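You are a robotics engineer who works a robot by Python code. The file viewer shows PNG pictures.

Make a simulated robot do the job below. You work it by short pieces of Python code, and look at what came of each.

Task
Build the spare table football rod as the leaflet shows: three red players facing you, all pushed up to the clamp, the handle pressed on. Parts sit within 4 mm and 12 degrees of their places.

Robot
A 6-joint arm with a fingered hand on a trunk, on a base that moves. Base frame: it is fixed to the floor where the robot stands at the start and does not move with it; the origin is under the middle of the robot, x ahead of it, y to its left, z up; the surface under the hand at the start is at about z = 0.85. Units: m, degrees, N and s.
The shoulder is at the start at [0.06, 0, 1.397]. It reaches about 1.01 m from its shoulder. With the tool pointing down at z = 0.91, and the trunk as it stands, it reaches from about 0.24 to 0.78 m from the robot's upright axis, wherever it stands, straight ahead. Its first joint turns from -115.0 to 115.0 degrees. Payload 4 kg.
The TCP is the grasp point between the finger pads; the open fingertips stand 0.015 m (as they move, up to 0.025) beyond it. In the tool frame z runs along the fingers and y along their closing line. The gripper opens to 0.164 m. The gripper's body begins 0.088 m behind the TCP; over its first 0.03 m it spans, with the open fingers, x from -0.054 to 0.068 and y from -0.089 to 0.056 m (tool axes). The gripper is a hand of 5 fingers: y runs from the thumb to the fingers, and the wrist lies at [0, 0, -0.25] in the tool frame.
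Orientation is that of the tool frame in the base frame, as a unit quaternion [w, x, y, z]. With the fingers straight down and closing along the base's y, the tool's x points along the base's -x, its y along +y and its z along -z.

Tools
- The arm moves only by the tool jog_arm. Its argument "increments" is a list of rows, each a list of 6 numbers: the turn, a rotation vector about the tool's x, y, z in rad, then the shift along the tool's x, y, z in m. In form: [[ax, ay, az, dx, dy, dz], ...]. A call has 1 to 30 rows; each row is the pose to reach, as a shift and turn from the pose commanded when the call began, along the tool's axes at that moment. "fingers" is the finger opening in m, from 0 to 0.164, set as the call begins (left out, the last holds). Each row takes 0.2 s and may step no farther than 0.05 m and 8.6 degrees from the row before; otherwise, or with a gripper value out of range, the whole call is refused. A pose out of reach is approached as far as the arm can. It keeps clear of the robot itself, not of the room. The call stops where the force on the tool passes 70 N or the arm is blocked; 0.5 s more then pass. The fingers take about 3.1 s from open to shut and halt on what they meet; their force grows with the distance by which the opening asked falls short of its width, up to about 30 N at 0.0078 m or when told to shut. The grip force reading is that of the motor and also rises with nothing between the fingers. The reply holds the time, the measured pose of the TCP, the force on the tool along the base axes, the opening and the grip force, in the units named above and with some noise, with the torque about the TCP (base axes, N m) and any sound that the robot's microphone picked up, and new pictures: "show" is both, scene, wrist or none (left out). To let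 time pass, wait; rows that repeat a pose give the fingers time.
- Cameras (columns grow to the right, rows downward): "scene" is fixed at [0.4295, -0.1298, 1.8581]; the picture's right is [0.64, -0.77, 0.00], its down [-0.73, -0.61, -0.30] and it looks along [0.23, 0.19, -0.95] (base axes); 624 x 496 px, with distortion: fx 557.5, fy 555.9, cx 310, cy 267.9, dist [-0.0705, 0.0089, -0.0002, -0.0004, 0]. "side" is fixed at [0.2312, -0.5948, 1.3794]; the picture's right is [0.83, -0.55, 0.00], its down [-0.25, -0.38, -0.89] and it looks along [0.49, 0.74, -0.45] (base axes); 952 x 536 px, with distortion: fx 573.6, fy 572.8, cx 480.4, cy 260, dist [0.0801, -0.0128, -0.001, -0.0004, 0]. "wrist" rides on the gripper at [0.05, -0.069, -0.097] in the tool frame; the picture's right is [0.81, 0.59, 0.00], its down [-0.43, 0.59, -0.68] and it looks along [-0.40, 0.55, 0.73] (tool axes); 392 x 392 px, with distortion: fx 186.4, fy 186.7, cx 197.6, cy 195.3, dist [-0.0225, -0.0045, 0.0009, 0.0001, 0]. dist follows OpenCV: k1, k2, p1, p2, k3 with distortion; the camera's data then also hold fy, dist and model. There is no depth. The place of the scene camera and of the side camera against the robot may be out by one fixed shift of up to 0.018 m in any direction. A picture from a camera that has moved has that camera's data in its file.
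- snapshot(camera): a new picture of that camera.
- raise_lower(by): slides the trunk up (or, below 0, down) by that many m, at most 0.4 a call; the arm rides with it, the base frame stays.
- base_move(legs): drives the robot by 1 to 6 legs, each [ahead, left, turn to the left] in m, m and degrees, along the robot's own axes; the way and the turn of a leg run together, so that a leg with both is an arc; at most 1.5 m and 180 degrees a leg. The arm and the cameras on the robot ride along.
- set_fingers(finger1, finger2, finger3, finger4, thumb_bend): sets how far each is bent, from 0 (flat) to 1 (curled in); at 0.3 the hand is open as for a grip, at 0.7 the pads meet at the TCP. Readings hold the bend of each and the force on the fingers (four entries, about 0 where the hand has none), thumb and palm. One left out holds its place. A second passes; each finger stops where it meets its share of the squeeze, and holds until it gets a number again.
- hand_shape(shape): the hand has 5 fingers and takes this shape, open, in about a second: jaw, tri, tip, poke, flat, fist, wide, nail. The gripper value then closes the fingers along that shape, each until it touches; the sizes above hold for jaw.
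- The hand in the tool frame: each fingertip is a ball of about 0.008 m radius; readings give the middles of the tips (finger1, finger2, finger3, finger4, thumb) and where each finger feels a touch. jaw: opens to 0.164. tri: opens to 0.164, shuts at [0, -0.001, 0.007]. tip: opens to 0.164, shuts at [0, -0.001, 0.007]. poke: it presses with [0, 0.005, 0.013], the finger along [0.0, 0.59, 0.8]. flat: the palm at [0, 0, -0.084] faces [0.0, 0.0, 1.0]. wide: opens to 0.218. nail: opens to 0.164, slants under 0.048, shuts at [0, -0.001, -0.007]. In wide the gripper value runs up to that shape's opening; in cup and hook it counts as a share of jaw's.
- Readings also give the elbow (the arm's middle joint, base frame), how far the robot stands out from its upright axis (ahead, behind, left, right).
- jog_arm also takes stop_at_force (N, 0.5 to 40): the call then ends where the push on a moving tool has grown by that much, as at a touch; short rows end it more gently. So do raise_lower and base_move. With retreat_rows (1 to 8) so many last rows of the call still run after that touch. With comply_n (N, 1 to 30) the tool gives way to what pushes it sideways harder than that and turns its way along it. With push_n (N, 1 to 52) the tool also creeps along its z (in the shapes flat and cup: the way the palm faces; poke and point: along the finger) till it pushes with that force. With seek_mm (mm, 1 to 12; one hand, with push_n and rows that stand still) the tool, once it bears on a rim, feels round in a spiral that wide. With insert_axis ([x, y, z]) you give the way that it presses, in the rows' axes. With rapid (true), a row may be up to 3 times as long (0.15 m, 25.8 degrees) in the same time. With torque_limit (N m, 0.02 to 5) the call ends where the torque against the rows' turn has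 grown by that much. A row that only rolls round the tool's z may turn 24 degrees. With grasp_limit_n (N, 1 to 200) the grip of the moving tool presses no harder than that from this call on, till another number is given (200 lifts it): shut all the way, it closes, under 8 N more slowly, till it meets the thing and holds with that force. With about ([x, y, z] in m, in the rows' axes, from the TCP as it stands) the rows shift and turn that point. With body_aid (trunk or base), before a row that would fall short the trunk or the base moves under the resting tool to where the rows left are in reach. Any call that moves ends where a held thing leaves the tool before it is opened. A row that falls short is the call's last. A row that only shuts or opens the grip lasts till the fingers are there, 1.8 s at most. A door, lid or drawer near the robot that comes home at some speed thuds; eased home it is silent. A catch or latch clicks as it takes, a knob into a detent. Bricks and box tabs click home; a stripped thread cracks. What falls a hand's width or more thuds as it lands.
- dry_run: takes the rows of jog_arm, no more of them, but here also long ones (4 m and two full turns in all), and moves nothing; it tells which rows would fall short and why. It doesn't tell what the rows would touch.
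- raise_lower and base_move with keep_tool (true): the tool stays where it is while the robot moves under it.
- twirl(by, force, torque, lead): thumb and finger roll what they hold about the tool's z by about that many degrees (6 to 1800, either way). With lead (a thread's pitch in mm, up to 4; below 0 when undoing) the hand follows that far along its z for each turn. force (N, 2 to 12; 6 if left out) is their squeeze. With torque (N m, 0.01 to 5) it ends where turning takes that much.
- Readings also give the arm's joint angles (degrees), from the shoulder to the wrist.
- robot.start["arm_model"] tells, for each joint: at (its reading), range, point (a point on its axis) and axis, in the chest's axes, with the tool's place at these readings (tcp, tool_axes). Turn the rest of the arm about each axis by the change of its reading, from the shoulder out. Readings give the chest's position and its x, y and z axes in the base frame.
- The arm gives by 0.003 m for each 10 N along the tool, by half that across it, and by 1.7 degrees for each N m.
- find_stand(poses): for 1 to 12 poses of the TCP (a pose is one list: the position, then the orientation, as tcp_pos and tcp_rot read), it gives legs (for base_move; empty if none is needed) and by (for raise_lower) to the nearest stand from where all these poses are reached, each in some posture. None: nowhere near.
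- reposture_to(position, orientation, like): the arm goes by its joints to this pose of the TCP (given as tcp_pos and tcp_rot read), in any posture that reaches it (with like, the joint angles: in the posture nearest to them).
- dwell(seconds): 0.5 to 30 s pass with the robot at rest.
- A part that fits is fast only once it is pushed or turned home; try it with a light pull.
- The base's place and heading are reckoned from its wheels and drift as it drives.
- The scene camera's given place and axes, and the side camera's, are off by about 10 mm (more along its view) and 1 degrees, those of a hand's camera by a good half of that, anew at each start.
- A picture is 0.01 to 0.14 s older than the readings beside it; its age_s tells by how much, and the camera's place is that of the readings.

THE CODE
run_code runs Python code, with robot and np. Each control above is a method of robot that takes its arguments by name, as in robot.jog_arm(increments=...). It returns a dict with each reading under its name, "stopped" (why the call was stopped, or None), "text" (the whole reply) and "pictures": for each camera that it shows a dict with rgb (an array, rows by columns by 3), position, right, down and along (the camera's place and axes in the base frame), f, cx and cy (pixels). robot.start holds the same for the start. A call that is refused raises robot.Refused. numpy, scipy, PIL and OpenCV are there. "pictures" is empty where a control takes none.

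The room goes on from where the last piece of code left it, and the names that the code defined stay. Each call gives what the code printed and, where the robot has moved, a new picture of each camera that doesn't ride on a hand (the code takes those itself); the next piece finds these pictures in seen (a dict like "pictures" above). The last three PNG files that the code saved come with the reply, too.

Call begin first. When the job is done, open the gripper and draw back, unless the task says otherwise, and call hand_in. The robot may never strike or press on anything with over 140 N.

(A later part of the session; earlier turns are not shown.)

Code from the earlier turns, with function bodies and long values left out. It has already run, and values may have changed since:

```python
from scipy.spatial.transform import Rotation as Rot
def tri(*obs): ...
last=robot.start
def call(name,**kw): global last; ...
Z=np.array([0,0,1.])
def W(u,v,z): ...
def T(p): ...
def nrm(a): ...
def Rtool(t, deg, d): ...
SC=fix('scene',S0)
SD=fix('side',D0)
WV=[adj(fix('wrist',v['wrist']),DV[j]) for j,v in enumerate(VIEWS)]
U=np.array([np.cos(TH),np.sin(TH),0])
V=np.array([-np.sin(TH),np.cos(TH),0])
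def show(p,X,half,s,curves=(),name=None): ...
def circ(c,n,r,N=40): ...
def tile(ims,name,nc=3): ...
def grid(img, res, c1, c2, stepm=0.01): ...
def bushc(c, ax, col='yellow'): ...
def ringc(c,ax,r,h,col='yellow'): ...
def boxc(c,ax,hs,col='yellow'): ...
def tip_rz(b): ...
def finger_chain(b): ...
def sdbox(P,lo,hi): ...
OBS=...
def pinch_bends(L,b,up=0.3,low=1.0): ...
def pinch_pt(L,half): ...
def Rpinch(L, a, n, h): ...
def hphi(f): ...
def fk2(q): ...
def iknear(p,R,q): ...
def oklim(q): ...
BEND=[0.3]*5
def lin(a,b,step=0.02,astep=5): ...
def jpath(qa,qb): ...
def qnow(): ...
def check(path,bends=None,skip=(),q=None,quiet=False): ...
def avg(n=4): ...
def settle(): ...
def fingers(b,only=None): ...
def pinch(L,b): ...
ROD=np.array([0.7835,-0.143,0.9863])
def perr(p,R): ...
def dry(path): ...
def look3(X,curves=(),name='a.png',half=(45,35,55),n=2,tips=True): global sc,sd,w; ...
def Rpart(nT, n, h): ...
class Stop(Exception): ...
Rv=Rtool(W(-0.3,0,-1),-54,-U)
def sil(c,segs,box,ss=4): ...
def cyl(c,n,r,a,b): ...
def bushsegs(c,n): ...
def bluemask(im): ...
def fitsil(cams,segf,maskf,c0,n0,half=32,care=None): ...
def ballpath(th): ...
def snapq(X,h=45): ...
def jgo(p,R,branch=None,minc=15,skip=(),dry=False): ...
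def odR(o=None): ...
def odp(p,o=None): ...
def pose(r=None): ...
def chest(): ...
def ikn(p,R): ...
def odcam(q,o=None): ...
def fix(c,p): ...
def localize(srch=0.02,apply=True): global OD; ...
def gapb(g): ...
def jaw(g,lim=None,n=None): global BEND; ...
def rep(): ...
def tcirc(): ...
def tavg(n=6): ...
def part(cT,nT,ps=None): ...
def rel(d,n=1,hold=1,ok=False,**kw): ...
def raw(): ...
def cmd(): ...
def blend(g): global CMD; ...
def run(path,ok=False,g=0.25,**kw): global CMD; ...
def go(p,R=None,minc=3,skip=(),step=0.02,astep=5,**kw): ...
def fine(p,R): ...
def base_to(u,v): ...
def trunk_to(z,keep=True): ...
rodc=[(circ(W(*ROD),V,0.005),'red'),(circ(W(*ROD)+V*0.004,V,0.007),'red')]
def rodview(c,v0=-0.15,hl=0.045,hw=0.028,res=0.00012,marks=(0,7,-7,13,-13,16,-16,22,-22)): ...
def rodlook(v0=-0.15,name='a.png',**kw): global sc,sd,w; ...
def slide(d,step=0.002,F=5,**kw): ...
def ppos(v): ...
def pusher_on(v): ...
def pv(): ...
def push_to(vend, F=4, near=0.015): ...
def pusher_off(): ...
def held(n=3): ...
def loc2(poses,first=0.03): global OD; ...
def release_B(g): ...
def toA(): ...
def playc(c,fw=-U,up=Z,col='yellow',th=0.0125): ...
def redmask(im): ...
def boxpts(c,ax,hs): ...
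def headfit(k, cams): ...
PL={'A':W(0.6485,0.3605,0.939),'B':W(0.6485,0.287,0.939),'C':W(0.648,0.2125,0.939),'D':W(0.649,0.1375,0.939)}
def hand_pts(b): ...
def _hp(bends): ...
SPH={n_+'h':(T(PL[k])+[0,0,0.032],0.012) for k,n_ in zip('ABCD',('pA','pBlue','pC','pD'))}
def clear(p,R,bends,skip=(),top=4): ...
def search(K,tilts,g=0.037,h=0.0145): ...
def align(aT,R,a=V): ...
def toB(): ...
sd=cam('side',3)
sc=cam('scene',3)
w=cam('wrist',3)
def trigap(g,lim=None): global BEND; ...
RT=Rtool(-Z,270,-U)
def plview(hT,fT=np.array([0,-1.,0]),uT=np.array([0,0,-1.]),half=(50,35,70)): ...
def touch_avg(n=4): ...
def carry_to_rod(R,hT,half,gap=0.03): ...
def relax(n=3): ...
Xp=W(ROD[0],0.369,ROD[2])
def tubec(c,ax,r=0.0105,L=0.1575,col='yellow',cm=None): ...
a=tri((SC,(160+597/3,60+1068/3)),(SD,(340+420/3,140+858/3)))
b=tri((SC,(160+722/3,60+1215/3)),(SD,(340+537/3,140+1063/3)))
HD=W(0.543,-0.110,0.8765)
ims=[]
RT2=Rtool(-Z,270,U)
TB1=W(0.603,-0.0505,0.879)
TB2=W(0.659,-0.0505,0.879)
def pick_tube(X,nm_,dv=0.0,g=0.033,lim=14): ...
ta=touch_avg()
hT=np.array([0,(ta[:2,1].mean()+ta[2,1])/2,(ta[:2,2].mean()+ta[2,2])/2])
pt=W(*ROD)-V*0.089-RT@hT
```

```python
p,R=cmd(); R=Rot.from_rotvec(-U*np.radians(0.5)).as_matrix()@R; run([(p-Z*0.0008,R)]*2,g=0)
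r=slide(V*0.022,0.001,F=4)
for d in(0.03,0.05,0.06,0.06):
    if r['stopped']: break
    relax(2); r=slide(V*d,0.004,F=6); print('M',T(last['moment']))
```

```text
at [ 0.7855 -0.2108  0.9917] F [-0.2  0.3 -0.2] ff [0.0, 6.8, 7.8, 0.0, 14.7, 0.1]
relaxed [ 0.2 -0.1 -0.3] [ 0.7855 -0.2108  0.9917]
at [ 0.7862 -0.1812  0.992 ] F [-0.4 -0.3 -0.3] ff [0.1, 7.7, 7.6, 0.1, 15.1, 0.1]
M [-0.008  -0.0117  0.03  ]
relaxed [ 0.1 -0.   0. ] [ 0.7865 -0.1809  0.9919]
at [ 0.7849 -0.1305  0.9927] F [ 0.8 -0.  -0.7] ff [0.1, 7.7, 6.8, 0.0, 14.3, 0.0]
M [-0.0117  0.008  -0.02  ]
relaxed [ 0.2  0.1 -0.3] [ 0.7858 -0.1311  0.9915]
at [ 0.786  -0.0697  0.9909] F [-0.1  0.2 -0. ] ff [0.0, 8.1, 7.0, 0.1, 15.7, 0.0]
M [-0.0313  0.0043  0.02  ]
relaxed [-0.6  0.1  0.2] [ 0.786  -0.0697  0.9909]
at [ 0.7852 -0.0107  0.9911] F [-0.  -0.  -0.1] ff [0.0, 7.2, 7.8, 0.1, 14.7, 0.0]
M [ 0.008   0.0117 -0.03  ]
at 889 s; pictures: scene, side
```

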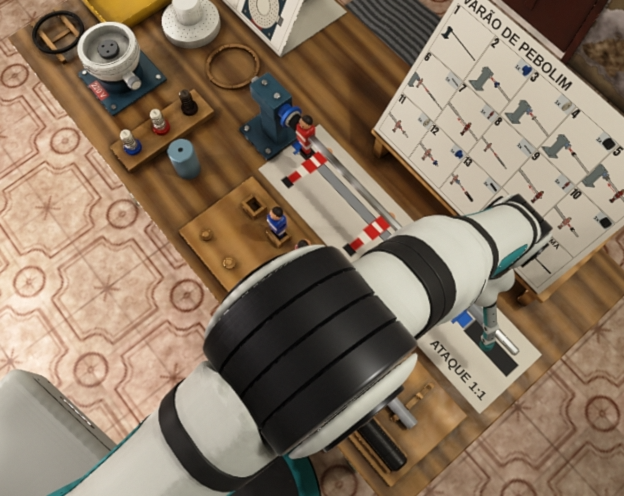

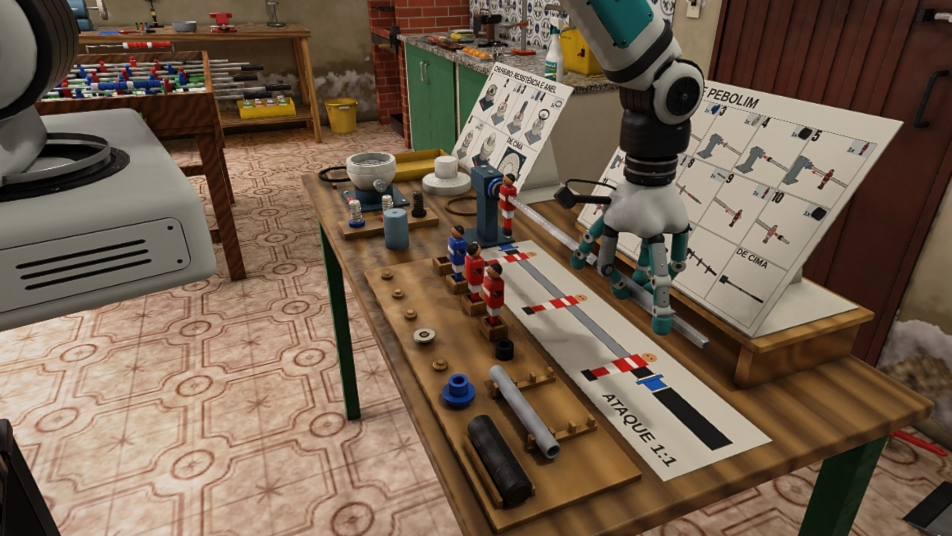

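```python
def tube_home(front,back=0.04,ahead=0.079):
    trigap(0.032); p,R=cmd(); run(lin((p,R),(p-V*back,R),0.01),g=0); trigap(0.004,lim=10); relax()
    vt=front-ahead-back
    while True:
        v=T(cmd()[0])[1]; d=min(vt-0.012-v,0.09)
        if d<0.001: break
        r=slide(V*d,0.005,F=6)
        if r['stopped']: return r
        relax(2)
    r=slide(V*0.022,0.001,F=4); print('front at',T(pose()[0])[1]+ahead+back); return r
tube_home(0.355)
print(clear(*pose(),BEND))
look3(W(ROD[0],0.35,ROD[2]),playc(W(ROD[0],0.369,ROD[2])),half=(45,35,60),tips=False)
```

```text
relaxed [-0.1 -0.4  0. ] [ 0.7853 -0.0512  0.9914]
at [0.7851 0.0393 0.9923] F [-0.2  0.1  0.2] ff [0.0, 5.3, 6.0, 0.0, 11.2, 0.0]
relaxed [-0.   0.1 -0. ] [0.7851 0.0393 0.9923]
at [0.7843 0.1295 0.9907] F [0.3 0.2 0. ] ff [0.0, 5.2, 5.6, 0.1, 10.8, 0.0]
relaxed [ 0.3  0.1 -0.2] [0.7844 0.1295 0.9907]
at [0.7863 0.2195 0.9926] F [-0.4  0.2  0.2] ff [0.0, 5.5, 5.6, 0.1, 11.4, 0.0]
relaxed [-0.3  0.3  0. ] [0.7863 0.2195 0.9926]
at [0.7851 0.2243 0.9919] F [-0.2  0.1  0.4] ff [0.0, 5.7, 5.8, 0.0, 11.4, 0.1]
relaxed [-0.  -0.3 -0. ] [0.785  0.2244 0.9919]
STOPPED jog_arm stopped in row 15: the force on the tool changed by as much as was asked; the commanded pose now lies on the row's line, as far along as the tool got
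at [0.7863 0.236  0.992 ] F [-0.2 -3.2 -0. ] ff [0.0, 5.8, 6.5, 0.0, 12.6, 0.0]
front at 0.3549782502644758
[('rod', (-1.7, 'f5.2')), ('plr1', (23.4, 'f1.2')), ('pCh', (88.3, 'f5.1')), ('pDh', (88.9, 'f4.2'))]
at 922 s; pictures: scene, side, a.png
```

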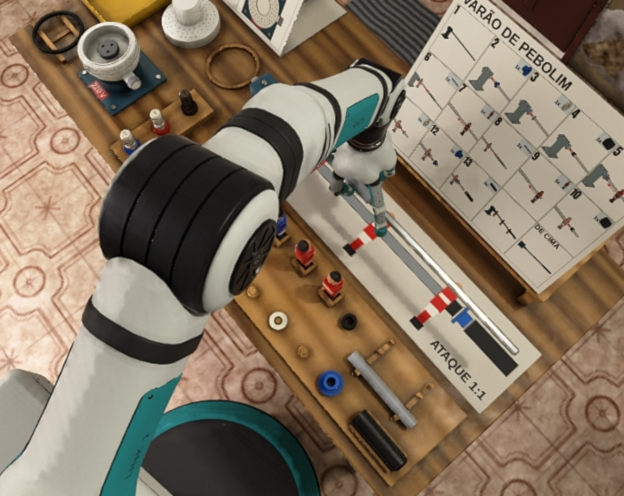

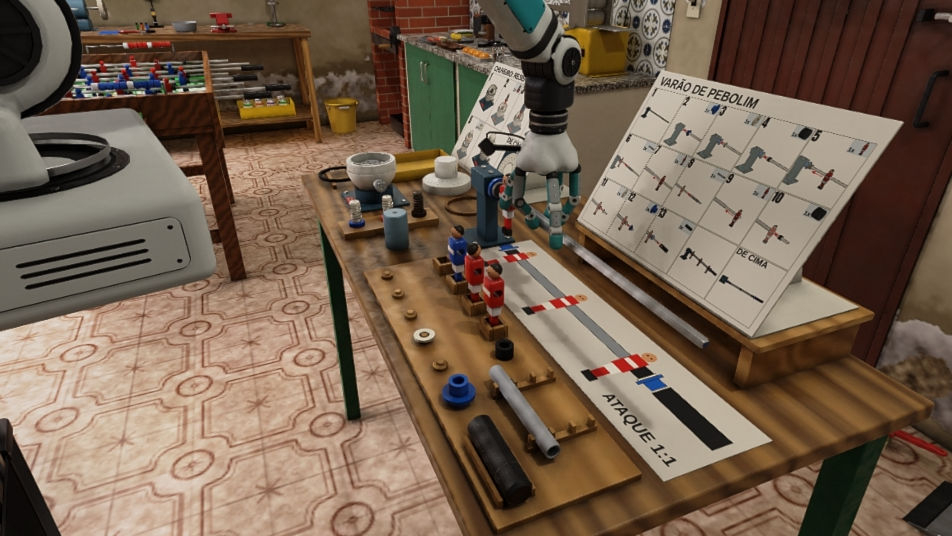

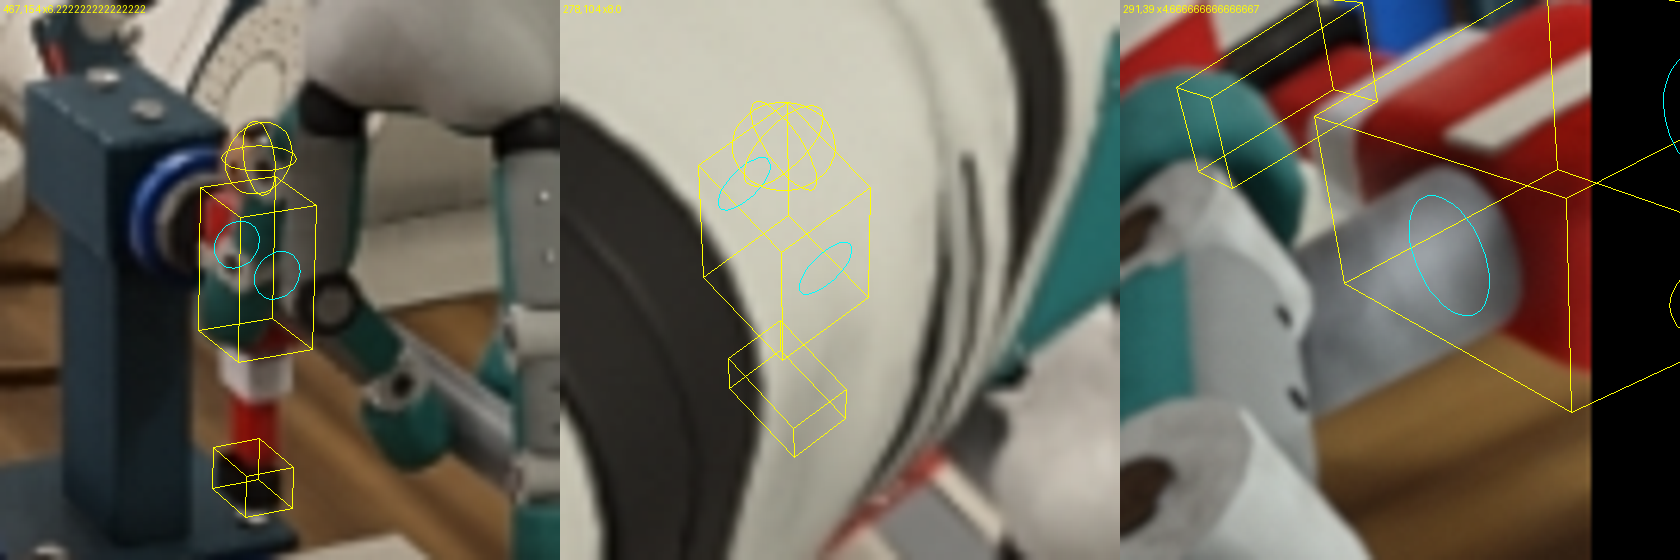

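```python
trigap(0.046); p,R=cmd(); go(p+Z*0.11,R,step=0.012,minc=0)
def pick_player(k,nm_,R):
    trigap(0.046); pg=PL[k]+Z*0.0105+R[:,1]*0.002
    jgo(pg+Z*0.14,R,0); go(pg+Z*0.045,R,skip=(nm_,nm_+'h'))
    go(pg,R,step=0.006,skip=(nm_,nm_+'h'),stop_at_force=3); print(fine(pg,R))
    trigap(0.005,lim=14); rep(); OBS.pop(nm_); SPH.pop(nm_+'h')
    go(pg+Z*0.03,R,step=0.004,stop_at_force=6,minc=0); held(); go(pg+Z*0.06,R,step=0.01,minc=0); held()
    ta=touch_avg(); print(ta); return np.array([0,(ta[:2,1].mean()+ta[2,1])/2,0.0092])
hT=pick_player('D','pD',RT)
carry_to_rod(RT,hT,0.014)
pt=W(*ROD)-V*0.024-RT@hT+U*0.0005; go(pt,RT,step=0.008); print(perr(pt,RT))
rodlook(-0.155); p,R=pose()
tile([show(c,p+R@hT,h,280/h,playc(p+R@hT)+rodc) for c,h in zip((sd,w),(65,70))],'b.png')
```

```text
jgo 7 [ -4.  27. 113.   0.  40.  15.] ((82.7, 'f1.2'), 'plr1')
(array([-0.7,  0.2,  0.6]), array([-0.09, -0.07,  0.1 ]))
gap 0.0232 gf 13.8 ff [0.1, 6.6, 7.2, 0.0, 13.7, 0.0] F [-0.27, -0.01, 0.13] r [0.0937 0.0193 0.018  0.1059 0.018 ] z [ 0.0048  0.006   0.006  -0.0002  0.0056] 
 touch [None, [0.0104, 0.0104, 0.0057], [-0.0096, 0.0099, 0.0067], None, [0.0008, -0.0144, 0.0063]]
[[ 0.0111  0.0098  0.0062]
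 [-0.0112  0.0095  0.0061]
 [ 0.0001 -0.014   0.0059]]
jgo 14 [ 31.  42.  84.   0.  54. -20.] ((99.3, 'f2.2'), 'rod')
(array([-0.2,  0.3,  1.1]), array([-0.09, -0.07,  0.1 ]))
at 956 s; pictures: scene, side, a.png, b.png
```

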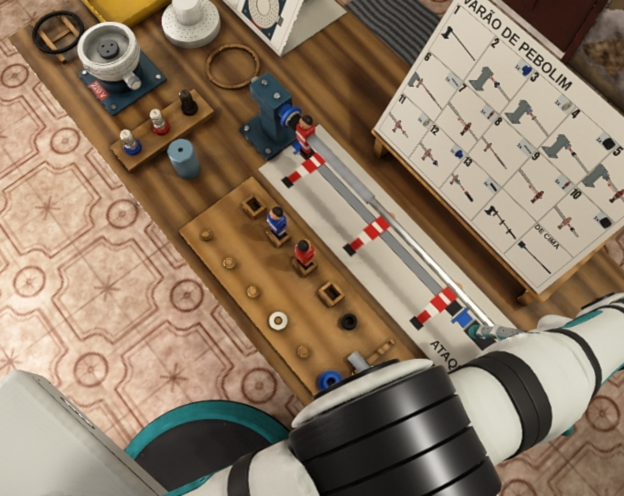

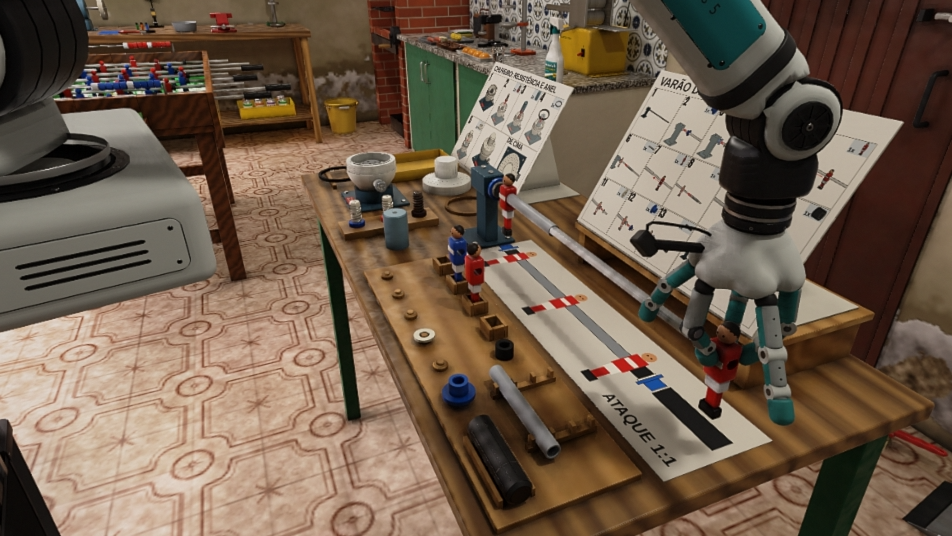

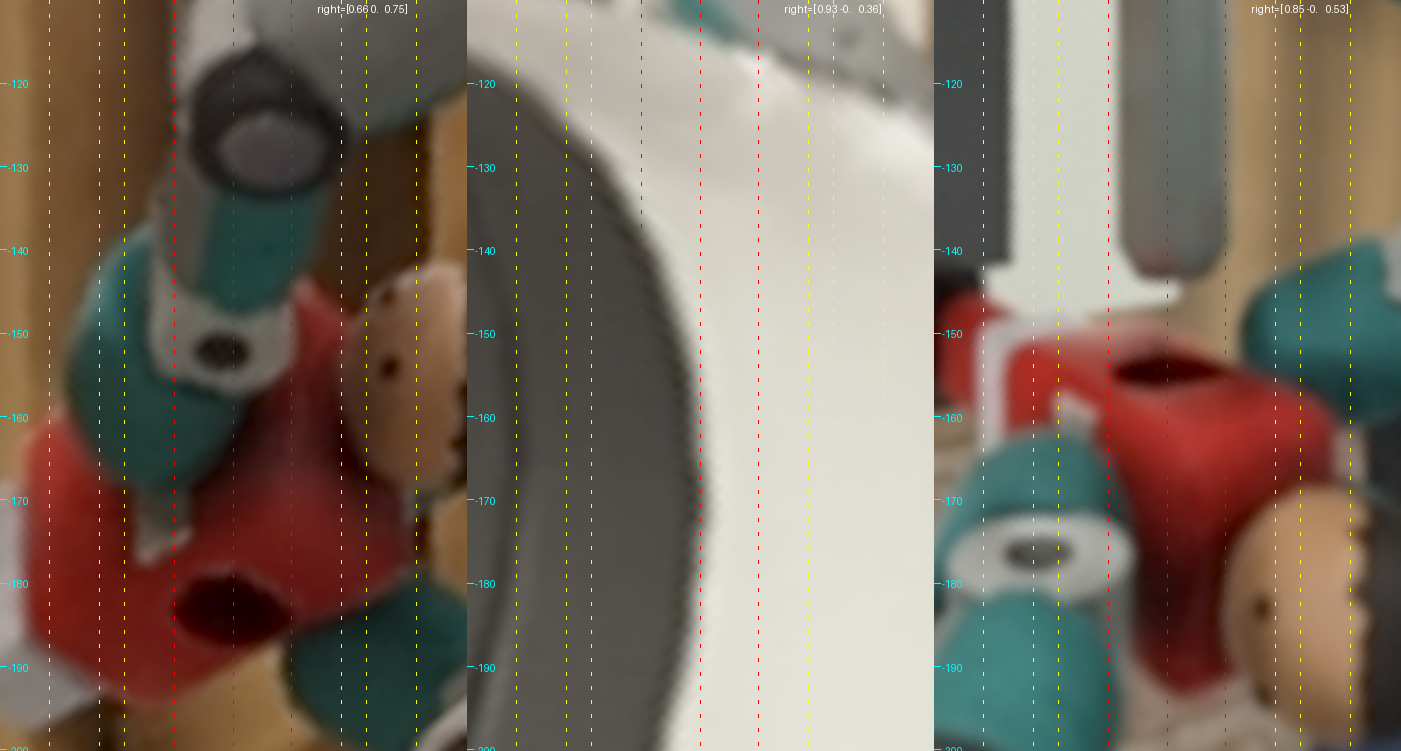

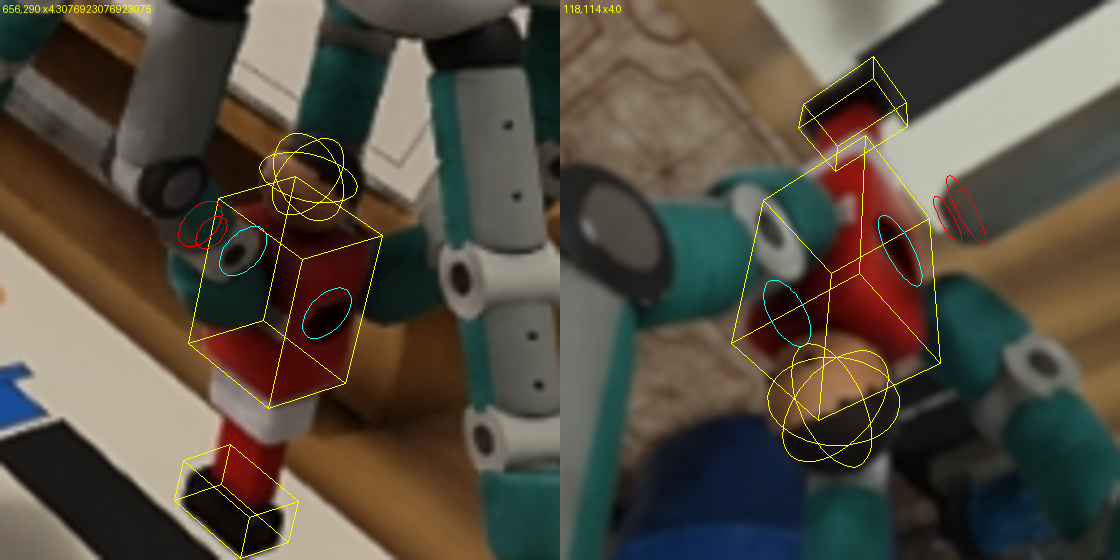

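```python
def slide_home(vt,F=4):
    while True:
        v=T(cmd()[0])[1]; d=min(vt-0.012-v,0.08)
        if d<0.001: break
        r=slide(V*d,0.005,F=7)
        if r['stopped']: return r
        relax(2)
    r=slide(V*0.022,0.001,F=F); print('tcp at',T(pose()[0])[1]); return r
r=slide(V*0.024,0.001,F=4)
if not r['stopped']: r=slide(V*0.03,0.002,F=6)
if not r['stopped']:
    relax(); slide_home(0.1835+0.001)
Xp=W(ROD[0],0.1835,ROD[2]); look3(Xp,playc(Xp),half=(55,35,70),tips=False)
```

```text
at [ 0.7855 -0.1435  0.9967] F [ 1.4 -0.4 -1.2] ff [0.0, 8.1, 8.3, 0.1, 14.3, 0.0]
at [ 0.786  -0.1123  0.9949] F [0.7 0.1 0. ] ff [0.0, 7.4, 8.3, 0.1, 15.0, 0.0]
relaxed [ 0.4  0.4 -0.4] [ 0.786  -0.1124  0.9949]
at [ 0.786  -0.0331  0.9962] F [ 0.9  1.2 -2.5] ff [0.1, 7.7, 8.7, 0.0, 14.7, 0.2]
relaxed [ 1.2  0.1 -0.8] [ 0.7859 -0.0342  0.9945]
at [0.786 0.045 0.995] F [-0.5 -0.2 -0.3] ff [0.1, 8.3, 8.3, 0.1, 15.7, 0.0]
relaxed [ 0.   0.2 -0.1] [0.7857 0.0452 0.995 ]
at [0.7866 0.125  0.9964] F [-0.5 -0.4 -2.2] ff [0.0, 8.0, 7.9, 0.0, 15.8, 0.0]
relaxed [-0.3  0.2 -0.5] [0.7864 0.1245 0.9961]
at [0.7853 0.1721 0.9954] F [0.1 0.3 0.1] ff [0.1, 8.0, 7.9, 0.0, 15.4, 0.0]
relaxed [-0.   0.2 -0.2] [0.7853 0.1721 0.9954]
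STOPPED jog_arm stopped in row 18: the force on the tool changed by as much as was asked; the commanded pose now lies on the row's line, as far along as the tool got
at [0.7866 0.1859 0.9943] F [-0.4 -2.4 -0. ] ff [0.0, 8.0, 8.4, 0.1, 15.9, 0.0]
tcp at 0.18585931890231122
at 996 s; pictures: scene, side, a.png
```

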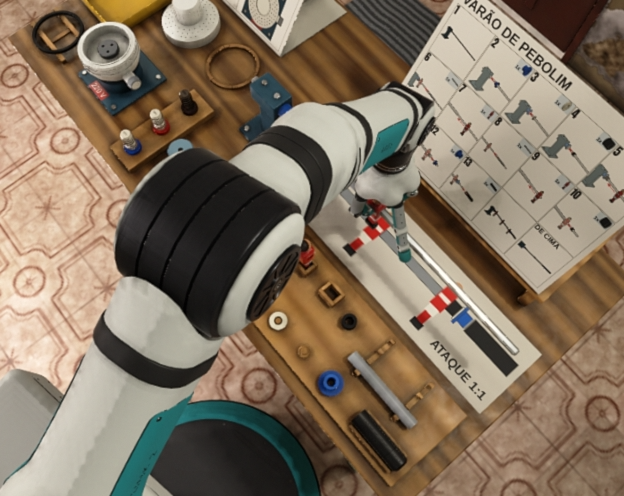

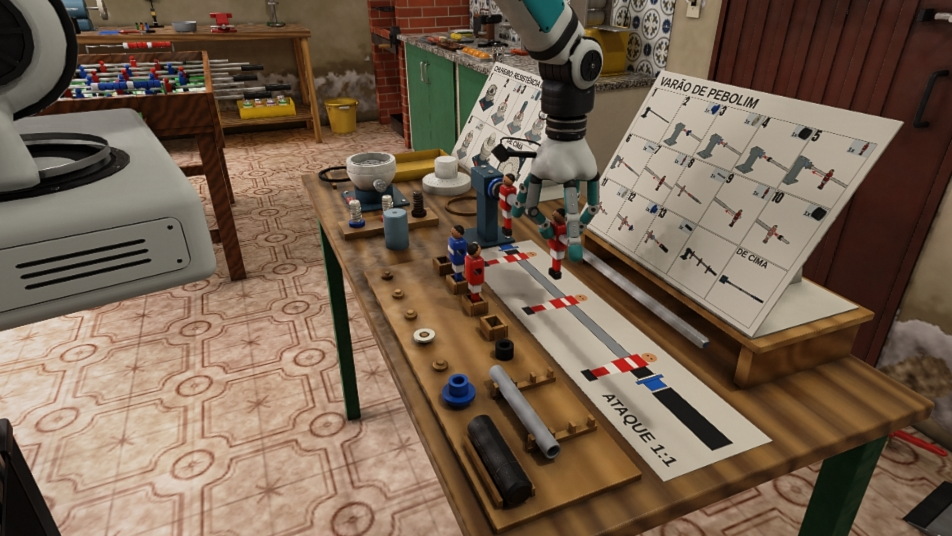

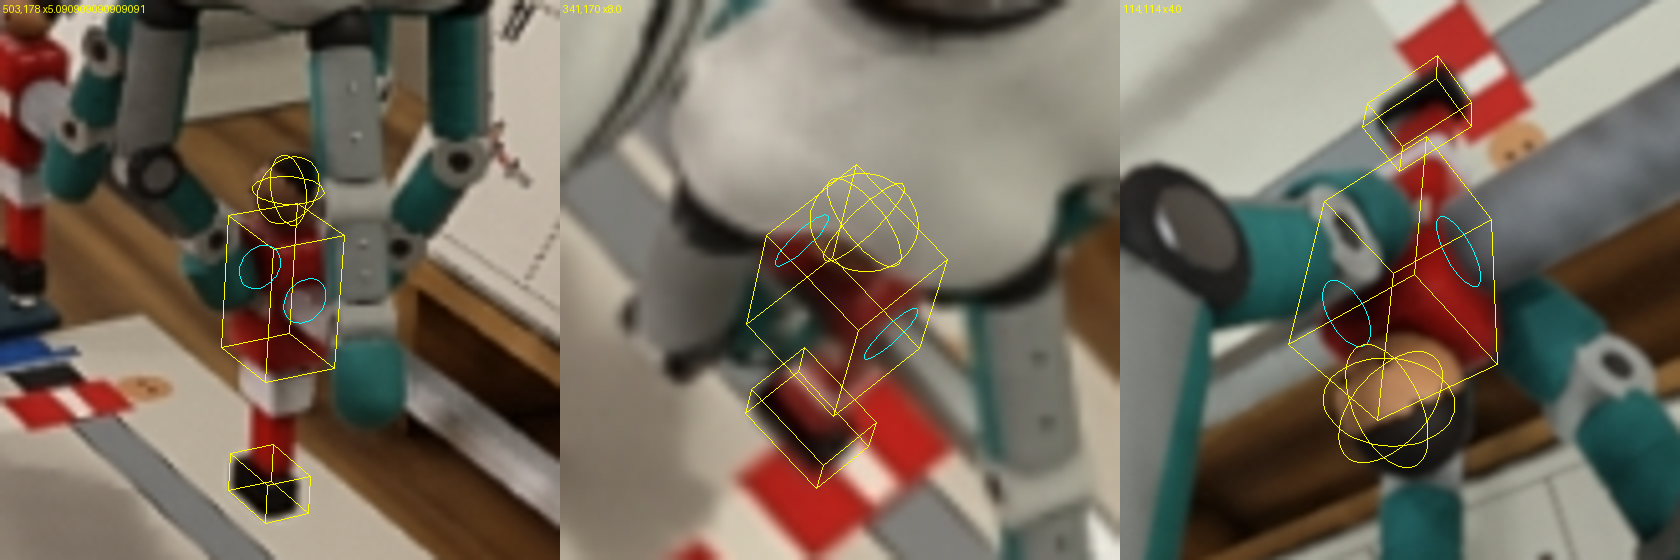

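```python
trigap(0.046); p,R=cmd(); go(p+Z*0.11,R,step=0.012,minc=0)
OBS['plr2']=((0.770,0.169,0.905),(0.797,0.198,1.03))
pg=pick_tube(TB1,'tube1',dv=0.011)
ta=touch_avg(); print(ta)
hT=np.array([0,(ta[:2,1].mean()+ta[2,1])/2,(ta[:2,2].mean()+ta[2,2])/2])
carry_to_rod(RT,hT,0.068)
pt=W(*ROD)-V*0.078-RT@hT-Z*0.0005; go(pt,RT,step=0.008); print(perr(pt,RT))
rodlook(-0.155); tile([rodview(c,-0.225,hl=0.1,res=0.00025,marks=(0,7,-7,10.5,-10.5)) for c in(sd,sc,w)],'b.png')
```

```text
jgo 11 [ 18.  29. 124.   0.  27.  -7.] ((43.3, 'f2.2'), 'plr2')
(array([0.3, 1.6, 0.8]), array([ 0.18,  0.14, -0.31])) [0.0, 0.0, 0.1, 0.0, 0.0, 0.1]
gap 0.0184 gf 14.1 ff [0.1, 8.0, 8.6, 0.0, 14.5, 0.0] F [1.67, -0.39, -0.1] r [0.0953 0.0153 0.0161 0.1008 0.017 ] z [0.005  0.0059 0.006  0.0019 0.0062] 
 touch [None, [0.0084, 0.0078, 0.0056], [-0.0087, 0.0075, 0.0071], None, [0.0, -0.0109, 0.0061]]
[[ 0.0103  0.0067  0.0061]
 [-0.0102  0.007   0.0069]
 [-0.     -0.012   0.0056]]
jgo 10 [ 35.  45.  79.   0.  56. -24.] ((108.8, 'f2.2'), 'rod')
(array([0.2, 0. , 0.9]), array([ 0.  ,  0.  , -0.31]))
at 1033 s; pictures: scene, side, a.png, b.png
```

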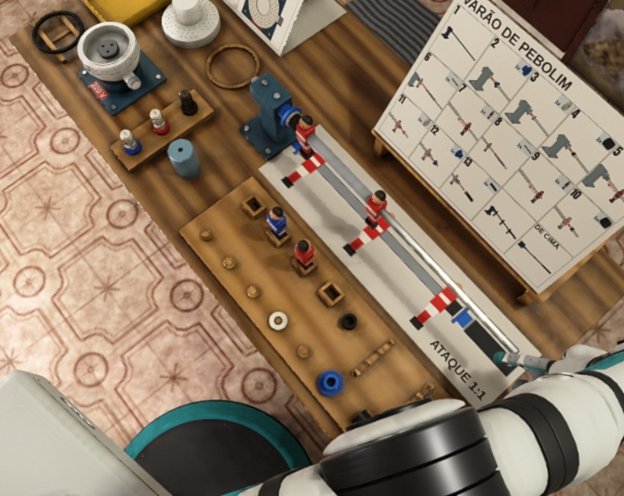

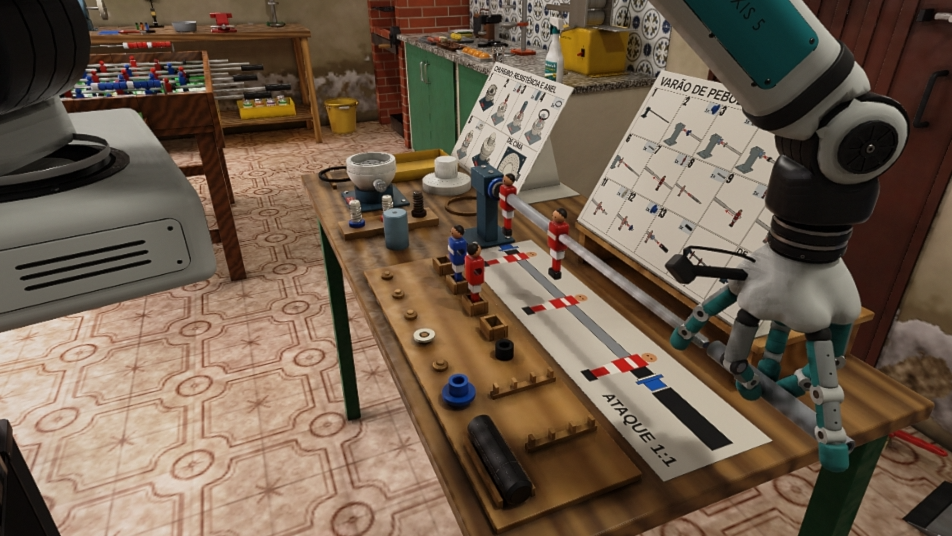

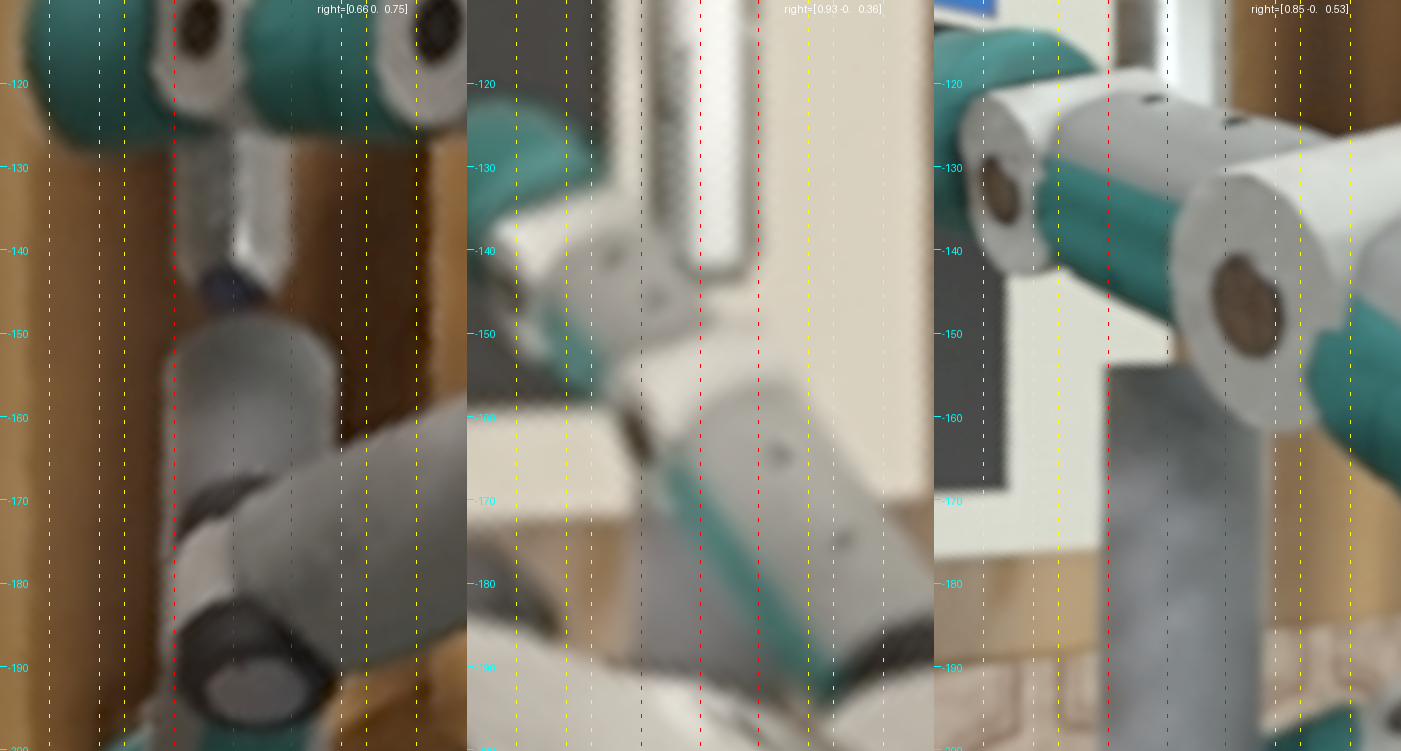

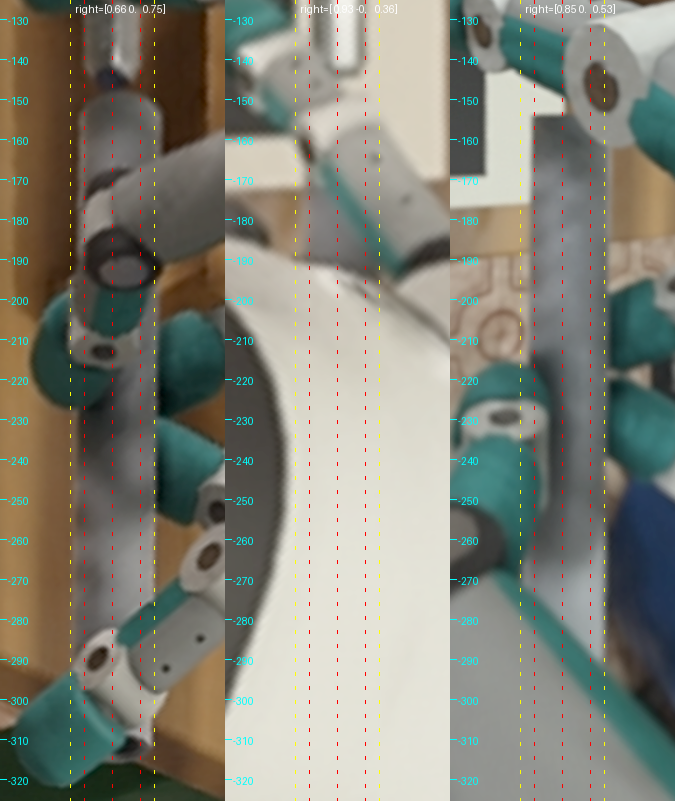

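```python
p,R=cmd(); R=Rot.from_rotvec(-U*np.radians(0.5)).as_matrix()@R; run([(p-Z*0.0012-U*0.0004,R)]*2,g=0)
r=slide(V*0.022,0.001,F=4)
for d in(0.03,0.05,0.06,0.05):
    if r['stopped']: break
    relax(2); r=slide(V*d,0.004,F=6)
if not r['stopped']:
    tube_home(0.1695,back=0.05,ahead=0.068)
    look3(Xp,playc(Xp),half=(55,35,70),tips=False)
```

```text
at [ 0.7861 -0.2004  0.9912] F [ 0.2  0.3 -0.5] ff [0.1, 7.7, 8.2, 0.0, 15.9, 0.1]
relaxed [-0.1 -0.  -0.3] [ 0.7862 -0.2004  0.9912]
at [ 0.7859 -0.1686  0.9895] F [-0.2  0.3 -0.2] ff [0.0, 7.5, 8.1, 0.1, 16.0, 0.0]
relaxed [-0.2  0.1 -0.4] [ 0.786  -0.1687  0.9895]
at [ 0.7864 -0.1192  0.9913] F [0.6 0.2 0.4] ff [0.0, 7.7, 8.7, 0.0, 15.6, 0.0]
relaxed [ 1.  -0.1  0.3] [ 0.7863 -0.1193  0.9913]
at [ 0.7851 -0.0595  0.9924] F [ 0.9 -0.3  0.1] ff [0.1, 7.3, 8.5, 0.0, 14.8, 0.0]
relaxed [ 1.6 -0.2  0.4] [ 0.7863 -0.0576  0.9907]
at [ 0.7857 -0.0096  0.9902] F [ 1.7 -0.3  1. ] ff [0.1, 7.4, 8.9, 0.1, 14.6, 0.1]
relaxed [-0.5  0.1 -0.3] [ 0.7862 -0.0595  0.9907]
at [0.7862 0.031  0.9913] F [-0.2  0.4  0.4] ff [0.1, 5.2, 5.8, 0.0, 11.2, 0.0]
relaxed [-0.1 -0.1  0.2] [0.7862 0.031  0.9913]
at [0.7861 0.0409 0.9903] F [0.2 0.3 0. ] ff [0.0, 5.2, 5.8, 0.0, 11.1, 0.0]
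relaxed [-0.1  0.1  0.1] [0.786  0.0408 0.9903]
STOPPED jog_arm stopped in row 16: the force on the tool changed by as much as was asked; the commanded pose now lies on the row's line, as far along as the tool got
at [0.7875 0.053  0.991 ] F [-0.1 -2.4 -0.2] ff [0.0, 5.3, 5.9, 0.0, 11.2, 0.0]
front at 0.17099679981985522
at 1079 s; pictures: scene, side, a.png
```

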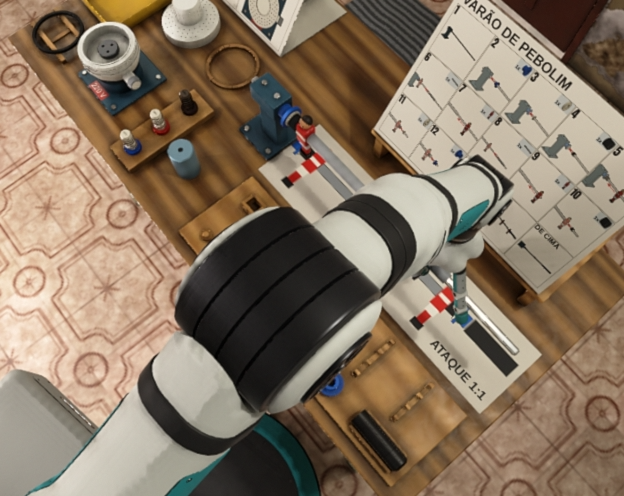

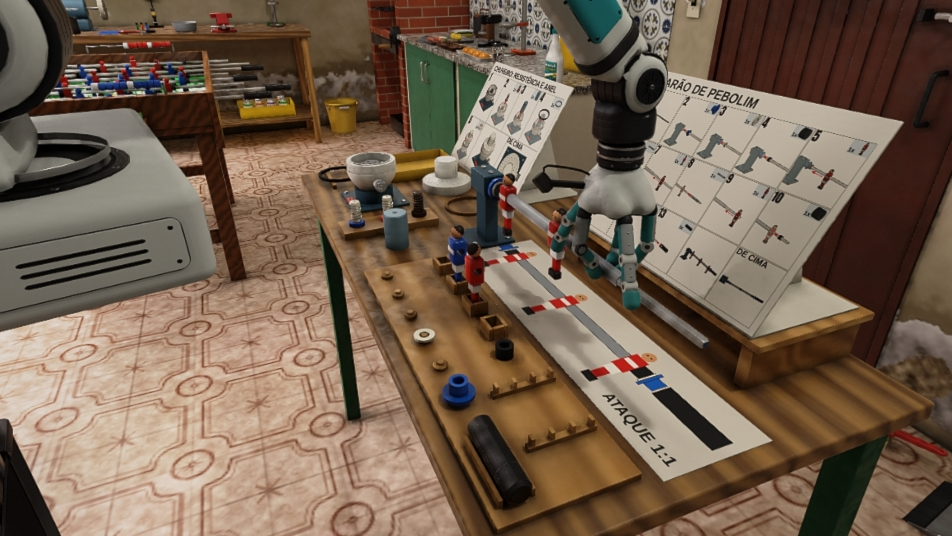

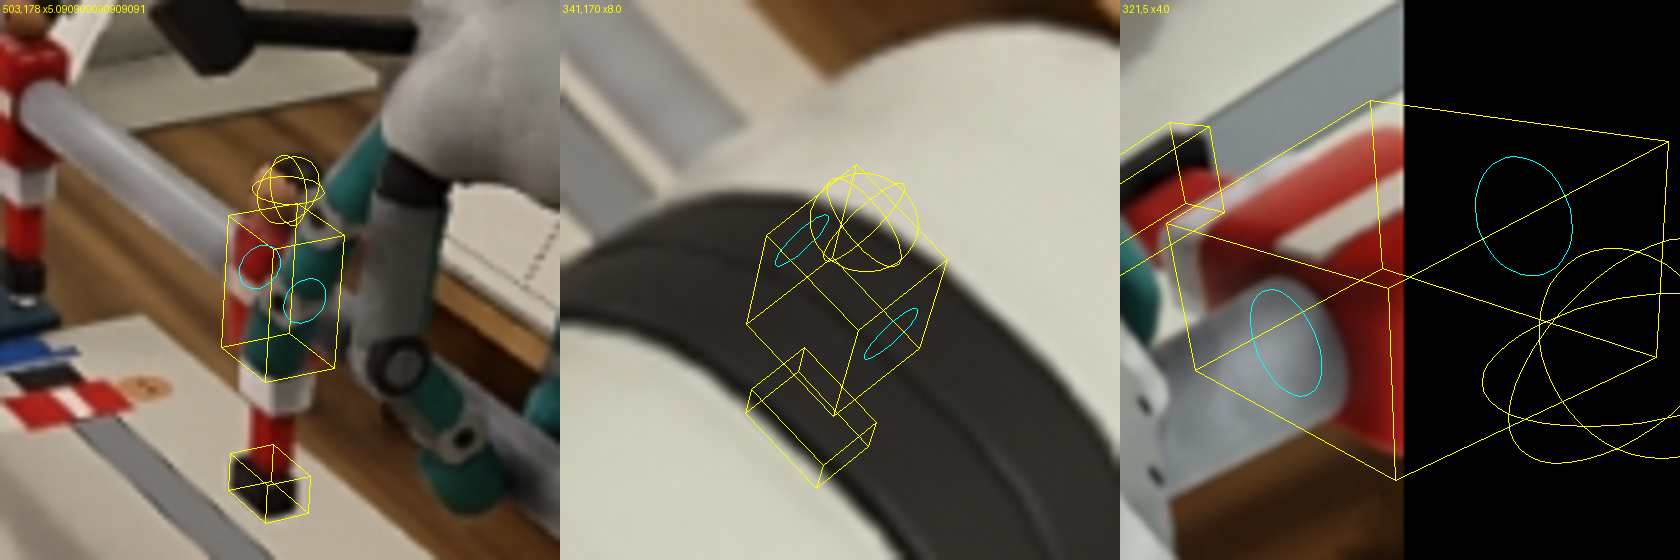

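```python
trigap(0.046); p,R=cmd(); go(p+Z*0.12,R,step=0.012,minc=0)
jgo(W(0.66,0.12,1.12),RT,0)
hT=pick_player('C','pC',RT2)
go(cmd()[0]*[1,1,0]+Z*1.11,minc=0); jgo(W(0.66,0.1,1.12),RT,0); held()
carry_to_rod(RT,hT,0.014)
pt=W(*ROD)-V*0.024-RT@hT+U*0.0005; go(pt,RT,step=0.008); print(perr(pt,RT))
rodlook(-0.155); p,R=pose()
tile([show(c,p+R@hT,h,280/h,playc(p+R@hT)+rodc) for c,h in zip((sd,w),(65,70))],'b.png')
```

```text
jgo 5 [ -2.  24. 112.   0.  44.  13.] ((92.1, 'f2.2'), 'plr2')
jgo 27 [ -13.   29.  109.    0.   41. -156.] ((72.2, 'f4.2'), 'plr2')
(array([-0.1,  0.2,  1. ]), array([-0.16,  0.02,  0.01]))
gap 0.0221 gf 14.1 ff [0.0, 6.8, 7.2, 0.0, 13.8, 0.1] F [0.21, 0.07, 0.17] r [0.1033 0.0189 0.0176 0.0936 0.0184] z [-0.0001  0.006   0.0063  0.0047  0.0057] 
 touch [None, [0.0104, 0.0095, 0.0064], [-0.0101, 0.0093, 0.0081], None, [-0.0001, -0.0136, 0.0069]]
[[ 0.0112  0.0088  0.0074]
 [-0.0106  0.0091  0.0068]
 [-0.0003 -0.0139  0.0071]]
jgo 27 [  0.  24. 113.   0.  44.  11.] ((73.3, 'f4.2'), 'plr2')
jgo 12 [ 31.  42.  83.   0.  54. -20.] ((99.0, 'f3.2'), 'rod')
(array([ 0.4, -0.5, -0.9]), array([ 0.07, -0.09,  0.17]))
at 1128 s; pictures: scene, side, a.png, b.png
```

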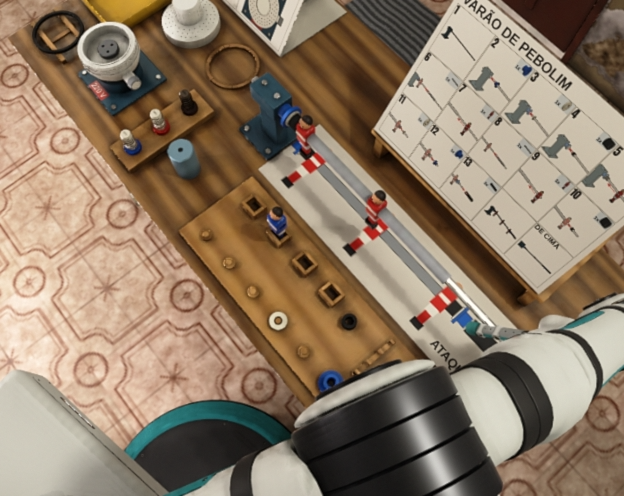

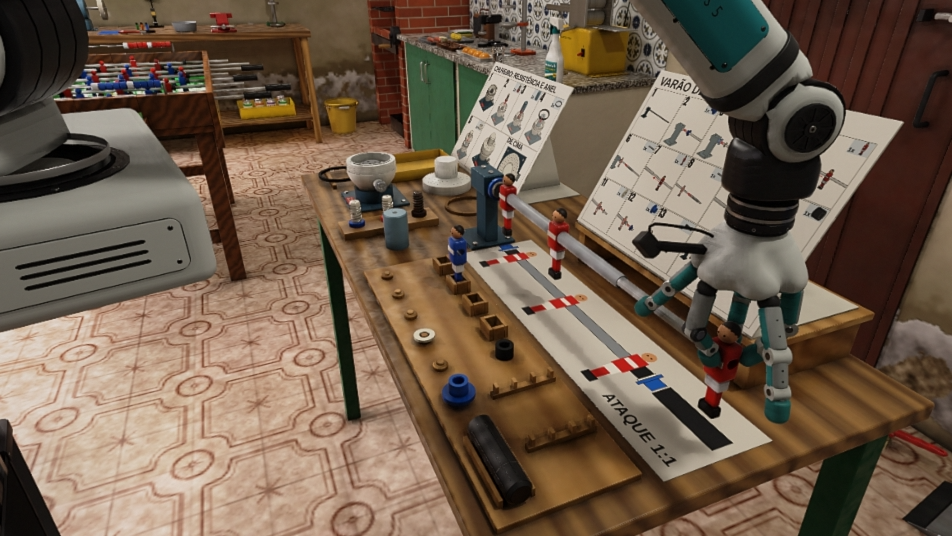

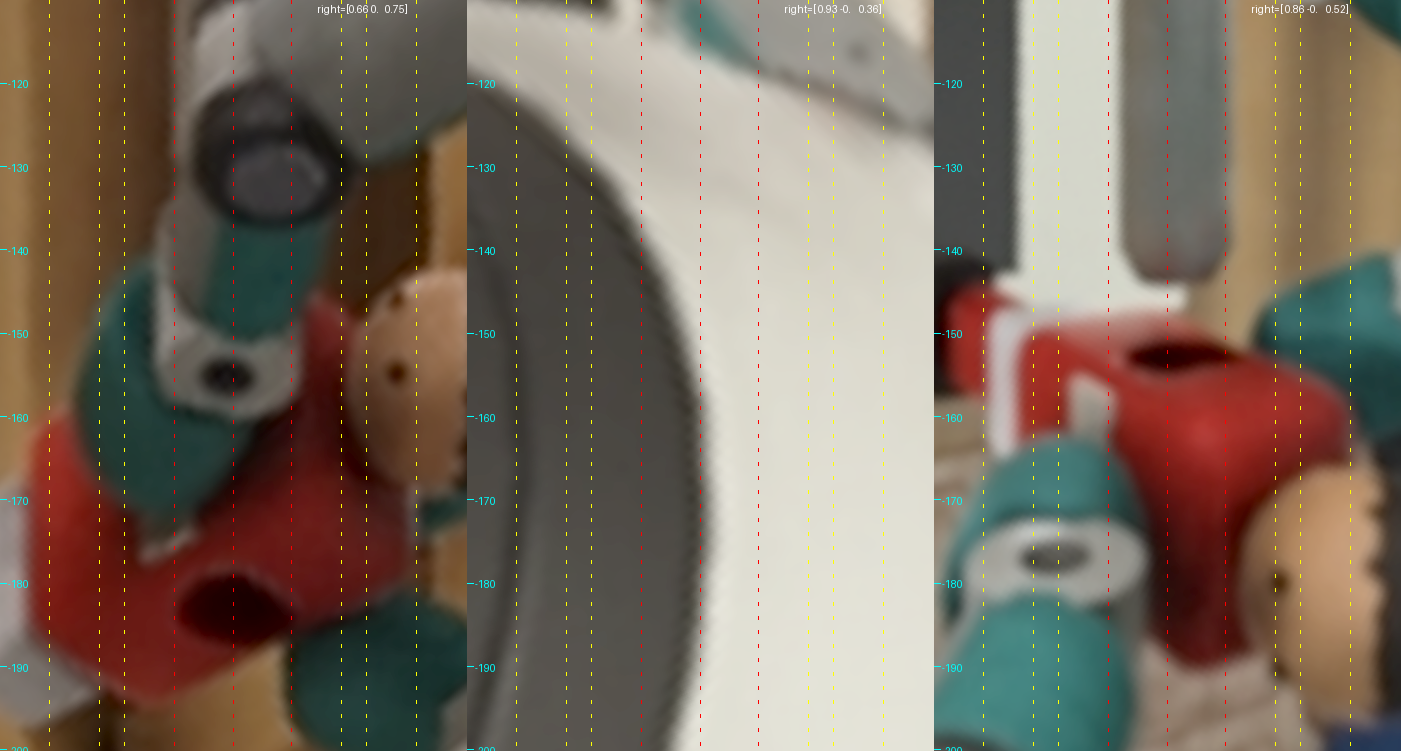

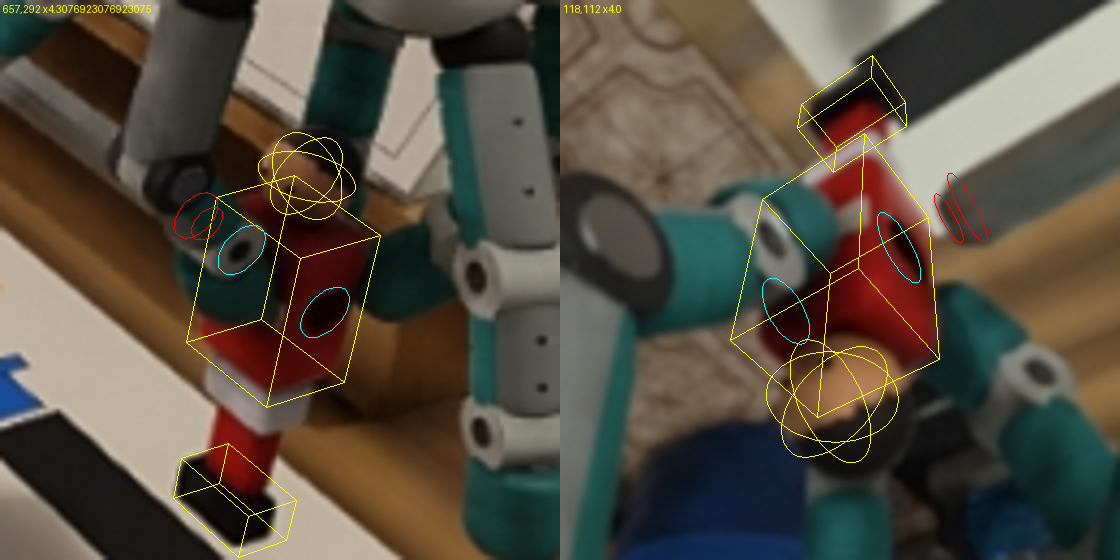

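```python
p,R=cmd(); run([(p-U*0.0009,R)]*2,g=0)
r=slide(V*0.024,0.001,F=4)
if not r['stopped']: r=slide(V*0.03,0.002,F=6)
if not r['stopped']:
    relax(); r=slide_home(-0.002)
Xp=W(ROD[0],-0.002,ROD[2]); look3(Xp,playc(Xp),half=(60,35,70),tips=False)
```

```text
at [ 0.7865 -0.1423  0.9943] F [ 0.  -0.3  0. ] ff [0.0, 8.6, 8.2, 0.0, 16.4, 0.0]
at [ 0.787  -0.1133  0.9954] F [-1.2 -0.3  0.1] ff [0.1, 7.9, 8.8, 0.0, 17.1, 0.0]
relaxed [-1.   0.1  0.1] [ 0.787  -0.1133  0.9954]
at [ 0.7868 -0.0344  0.9958] F [-1.5 -0.1 -0.3] ff [0.0, 7.8, 8.6, 0.1, 17.0, 0.1]
relaxed [ 0.   0.  -0.1] [ 0.7864 -0.0341  0.9957]
at [ 0.7862 -0.0141  0.9949] F [-0.5  0.3 -0. ] ff [0.0, 7.8, 8.9, 0.1, 16.4, 0.0]
relaxed [-0.3  0.1  0. ] [ 0.7861 -0.0142  0.9948]
STOPPED jog_arm stopped in row 16: the force on the tool changed by as much as was asked; the commanded pose now lies on the row's line, as far along as the tool got
at [ 0.7867 -0.0013  0.9953] F [ 0.5 -2.3 -0.4] ff [0.1, 8.1, 9.2, 0.0, 16.6, 0.1]
tcp at -0.0013315095035432419
at 1154 s; pictures: scene, side, a.png
```

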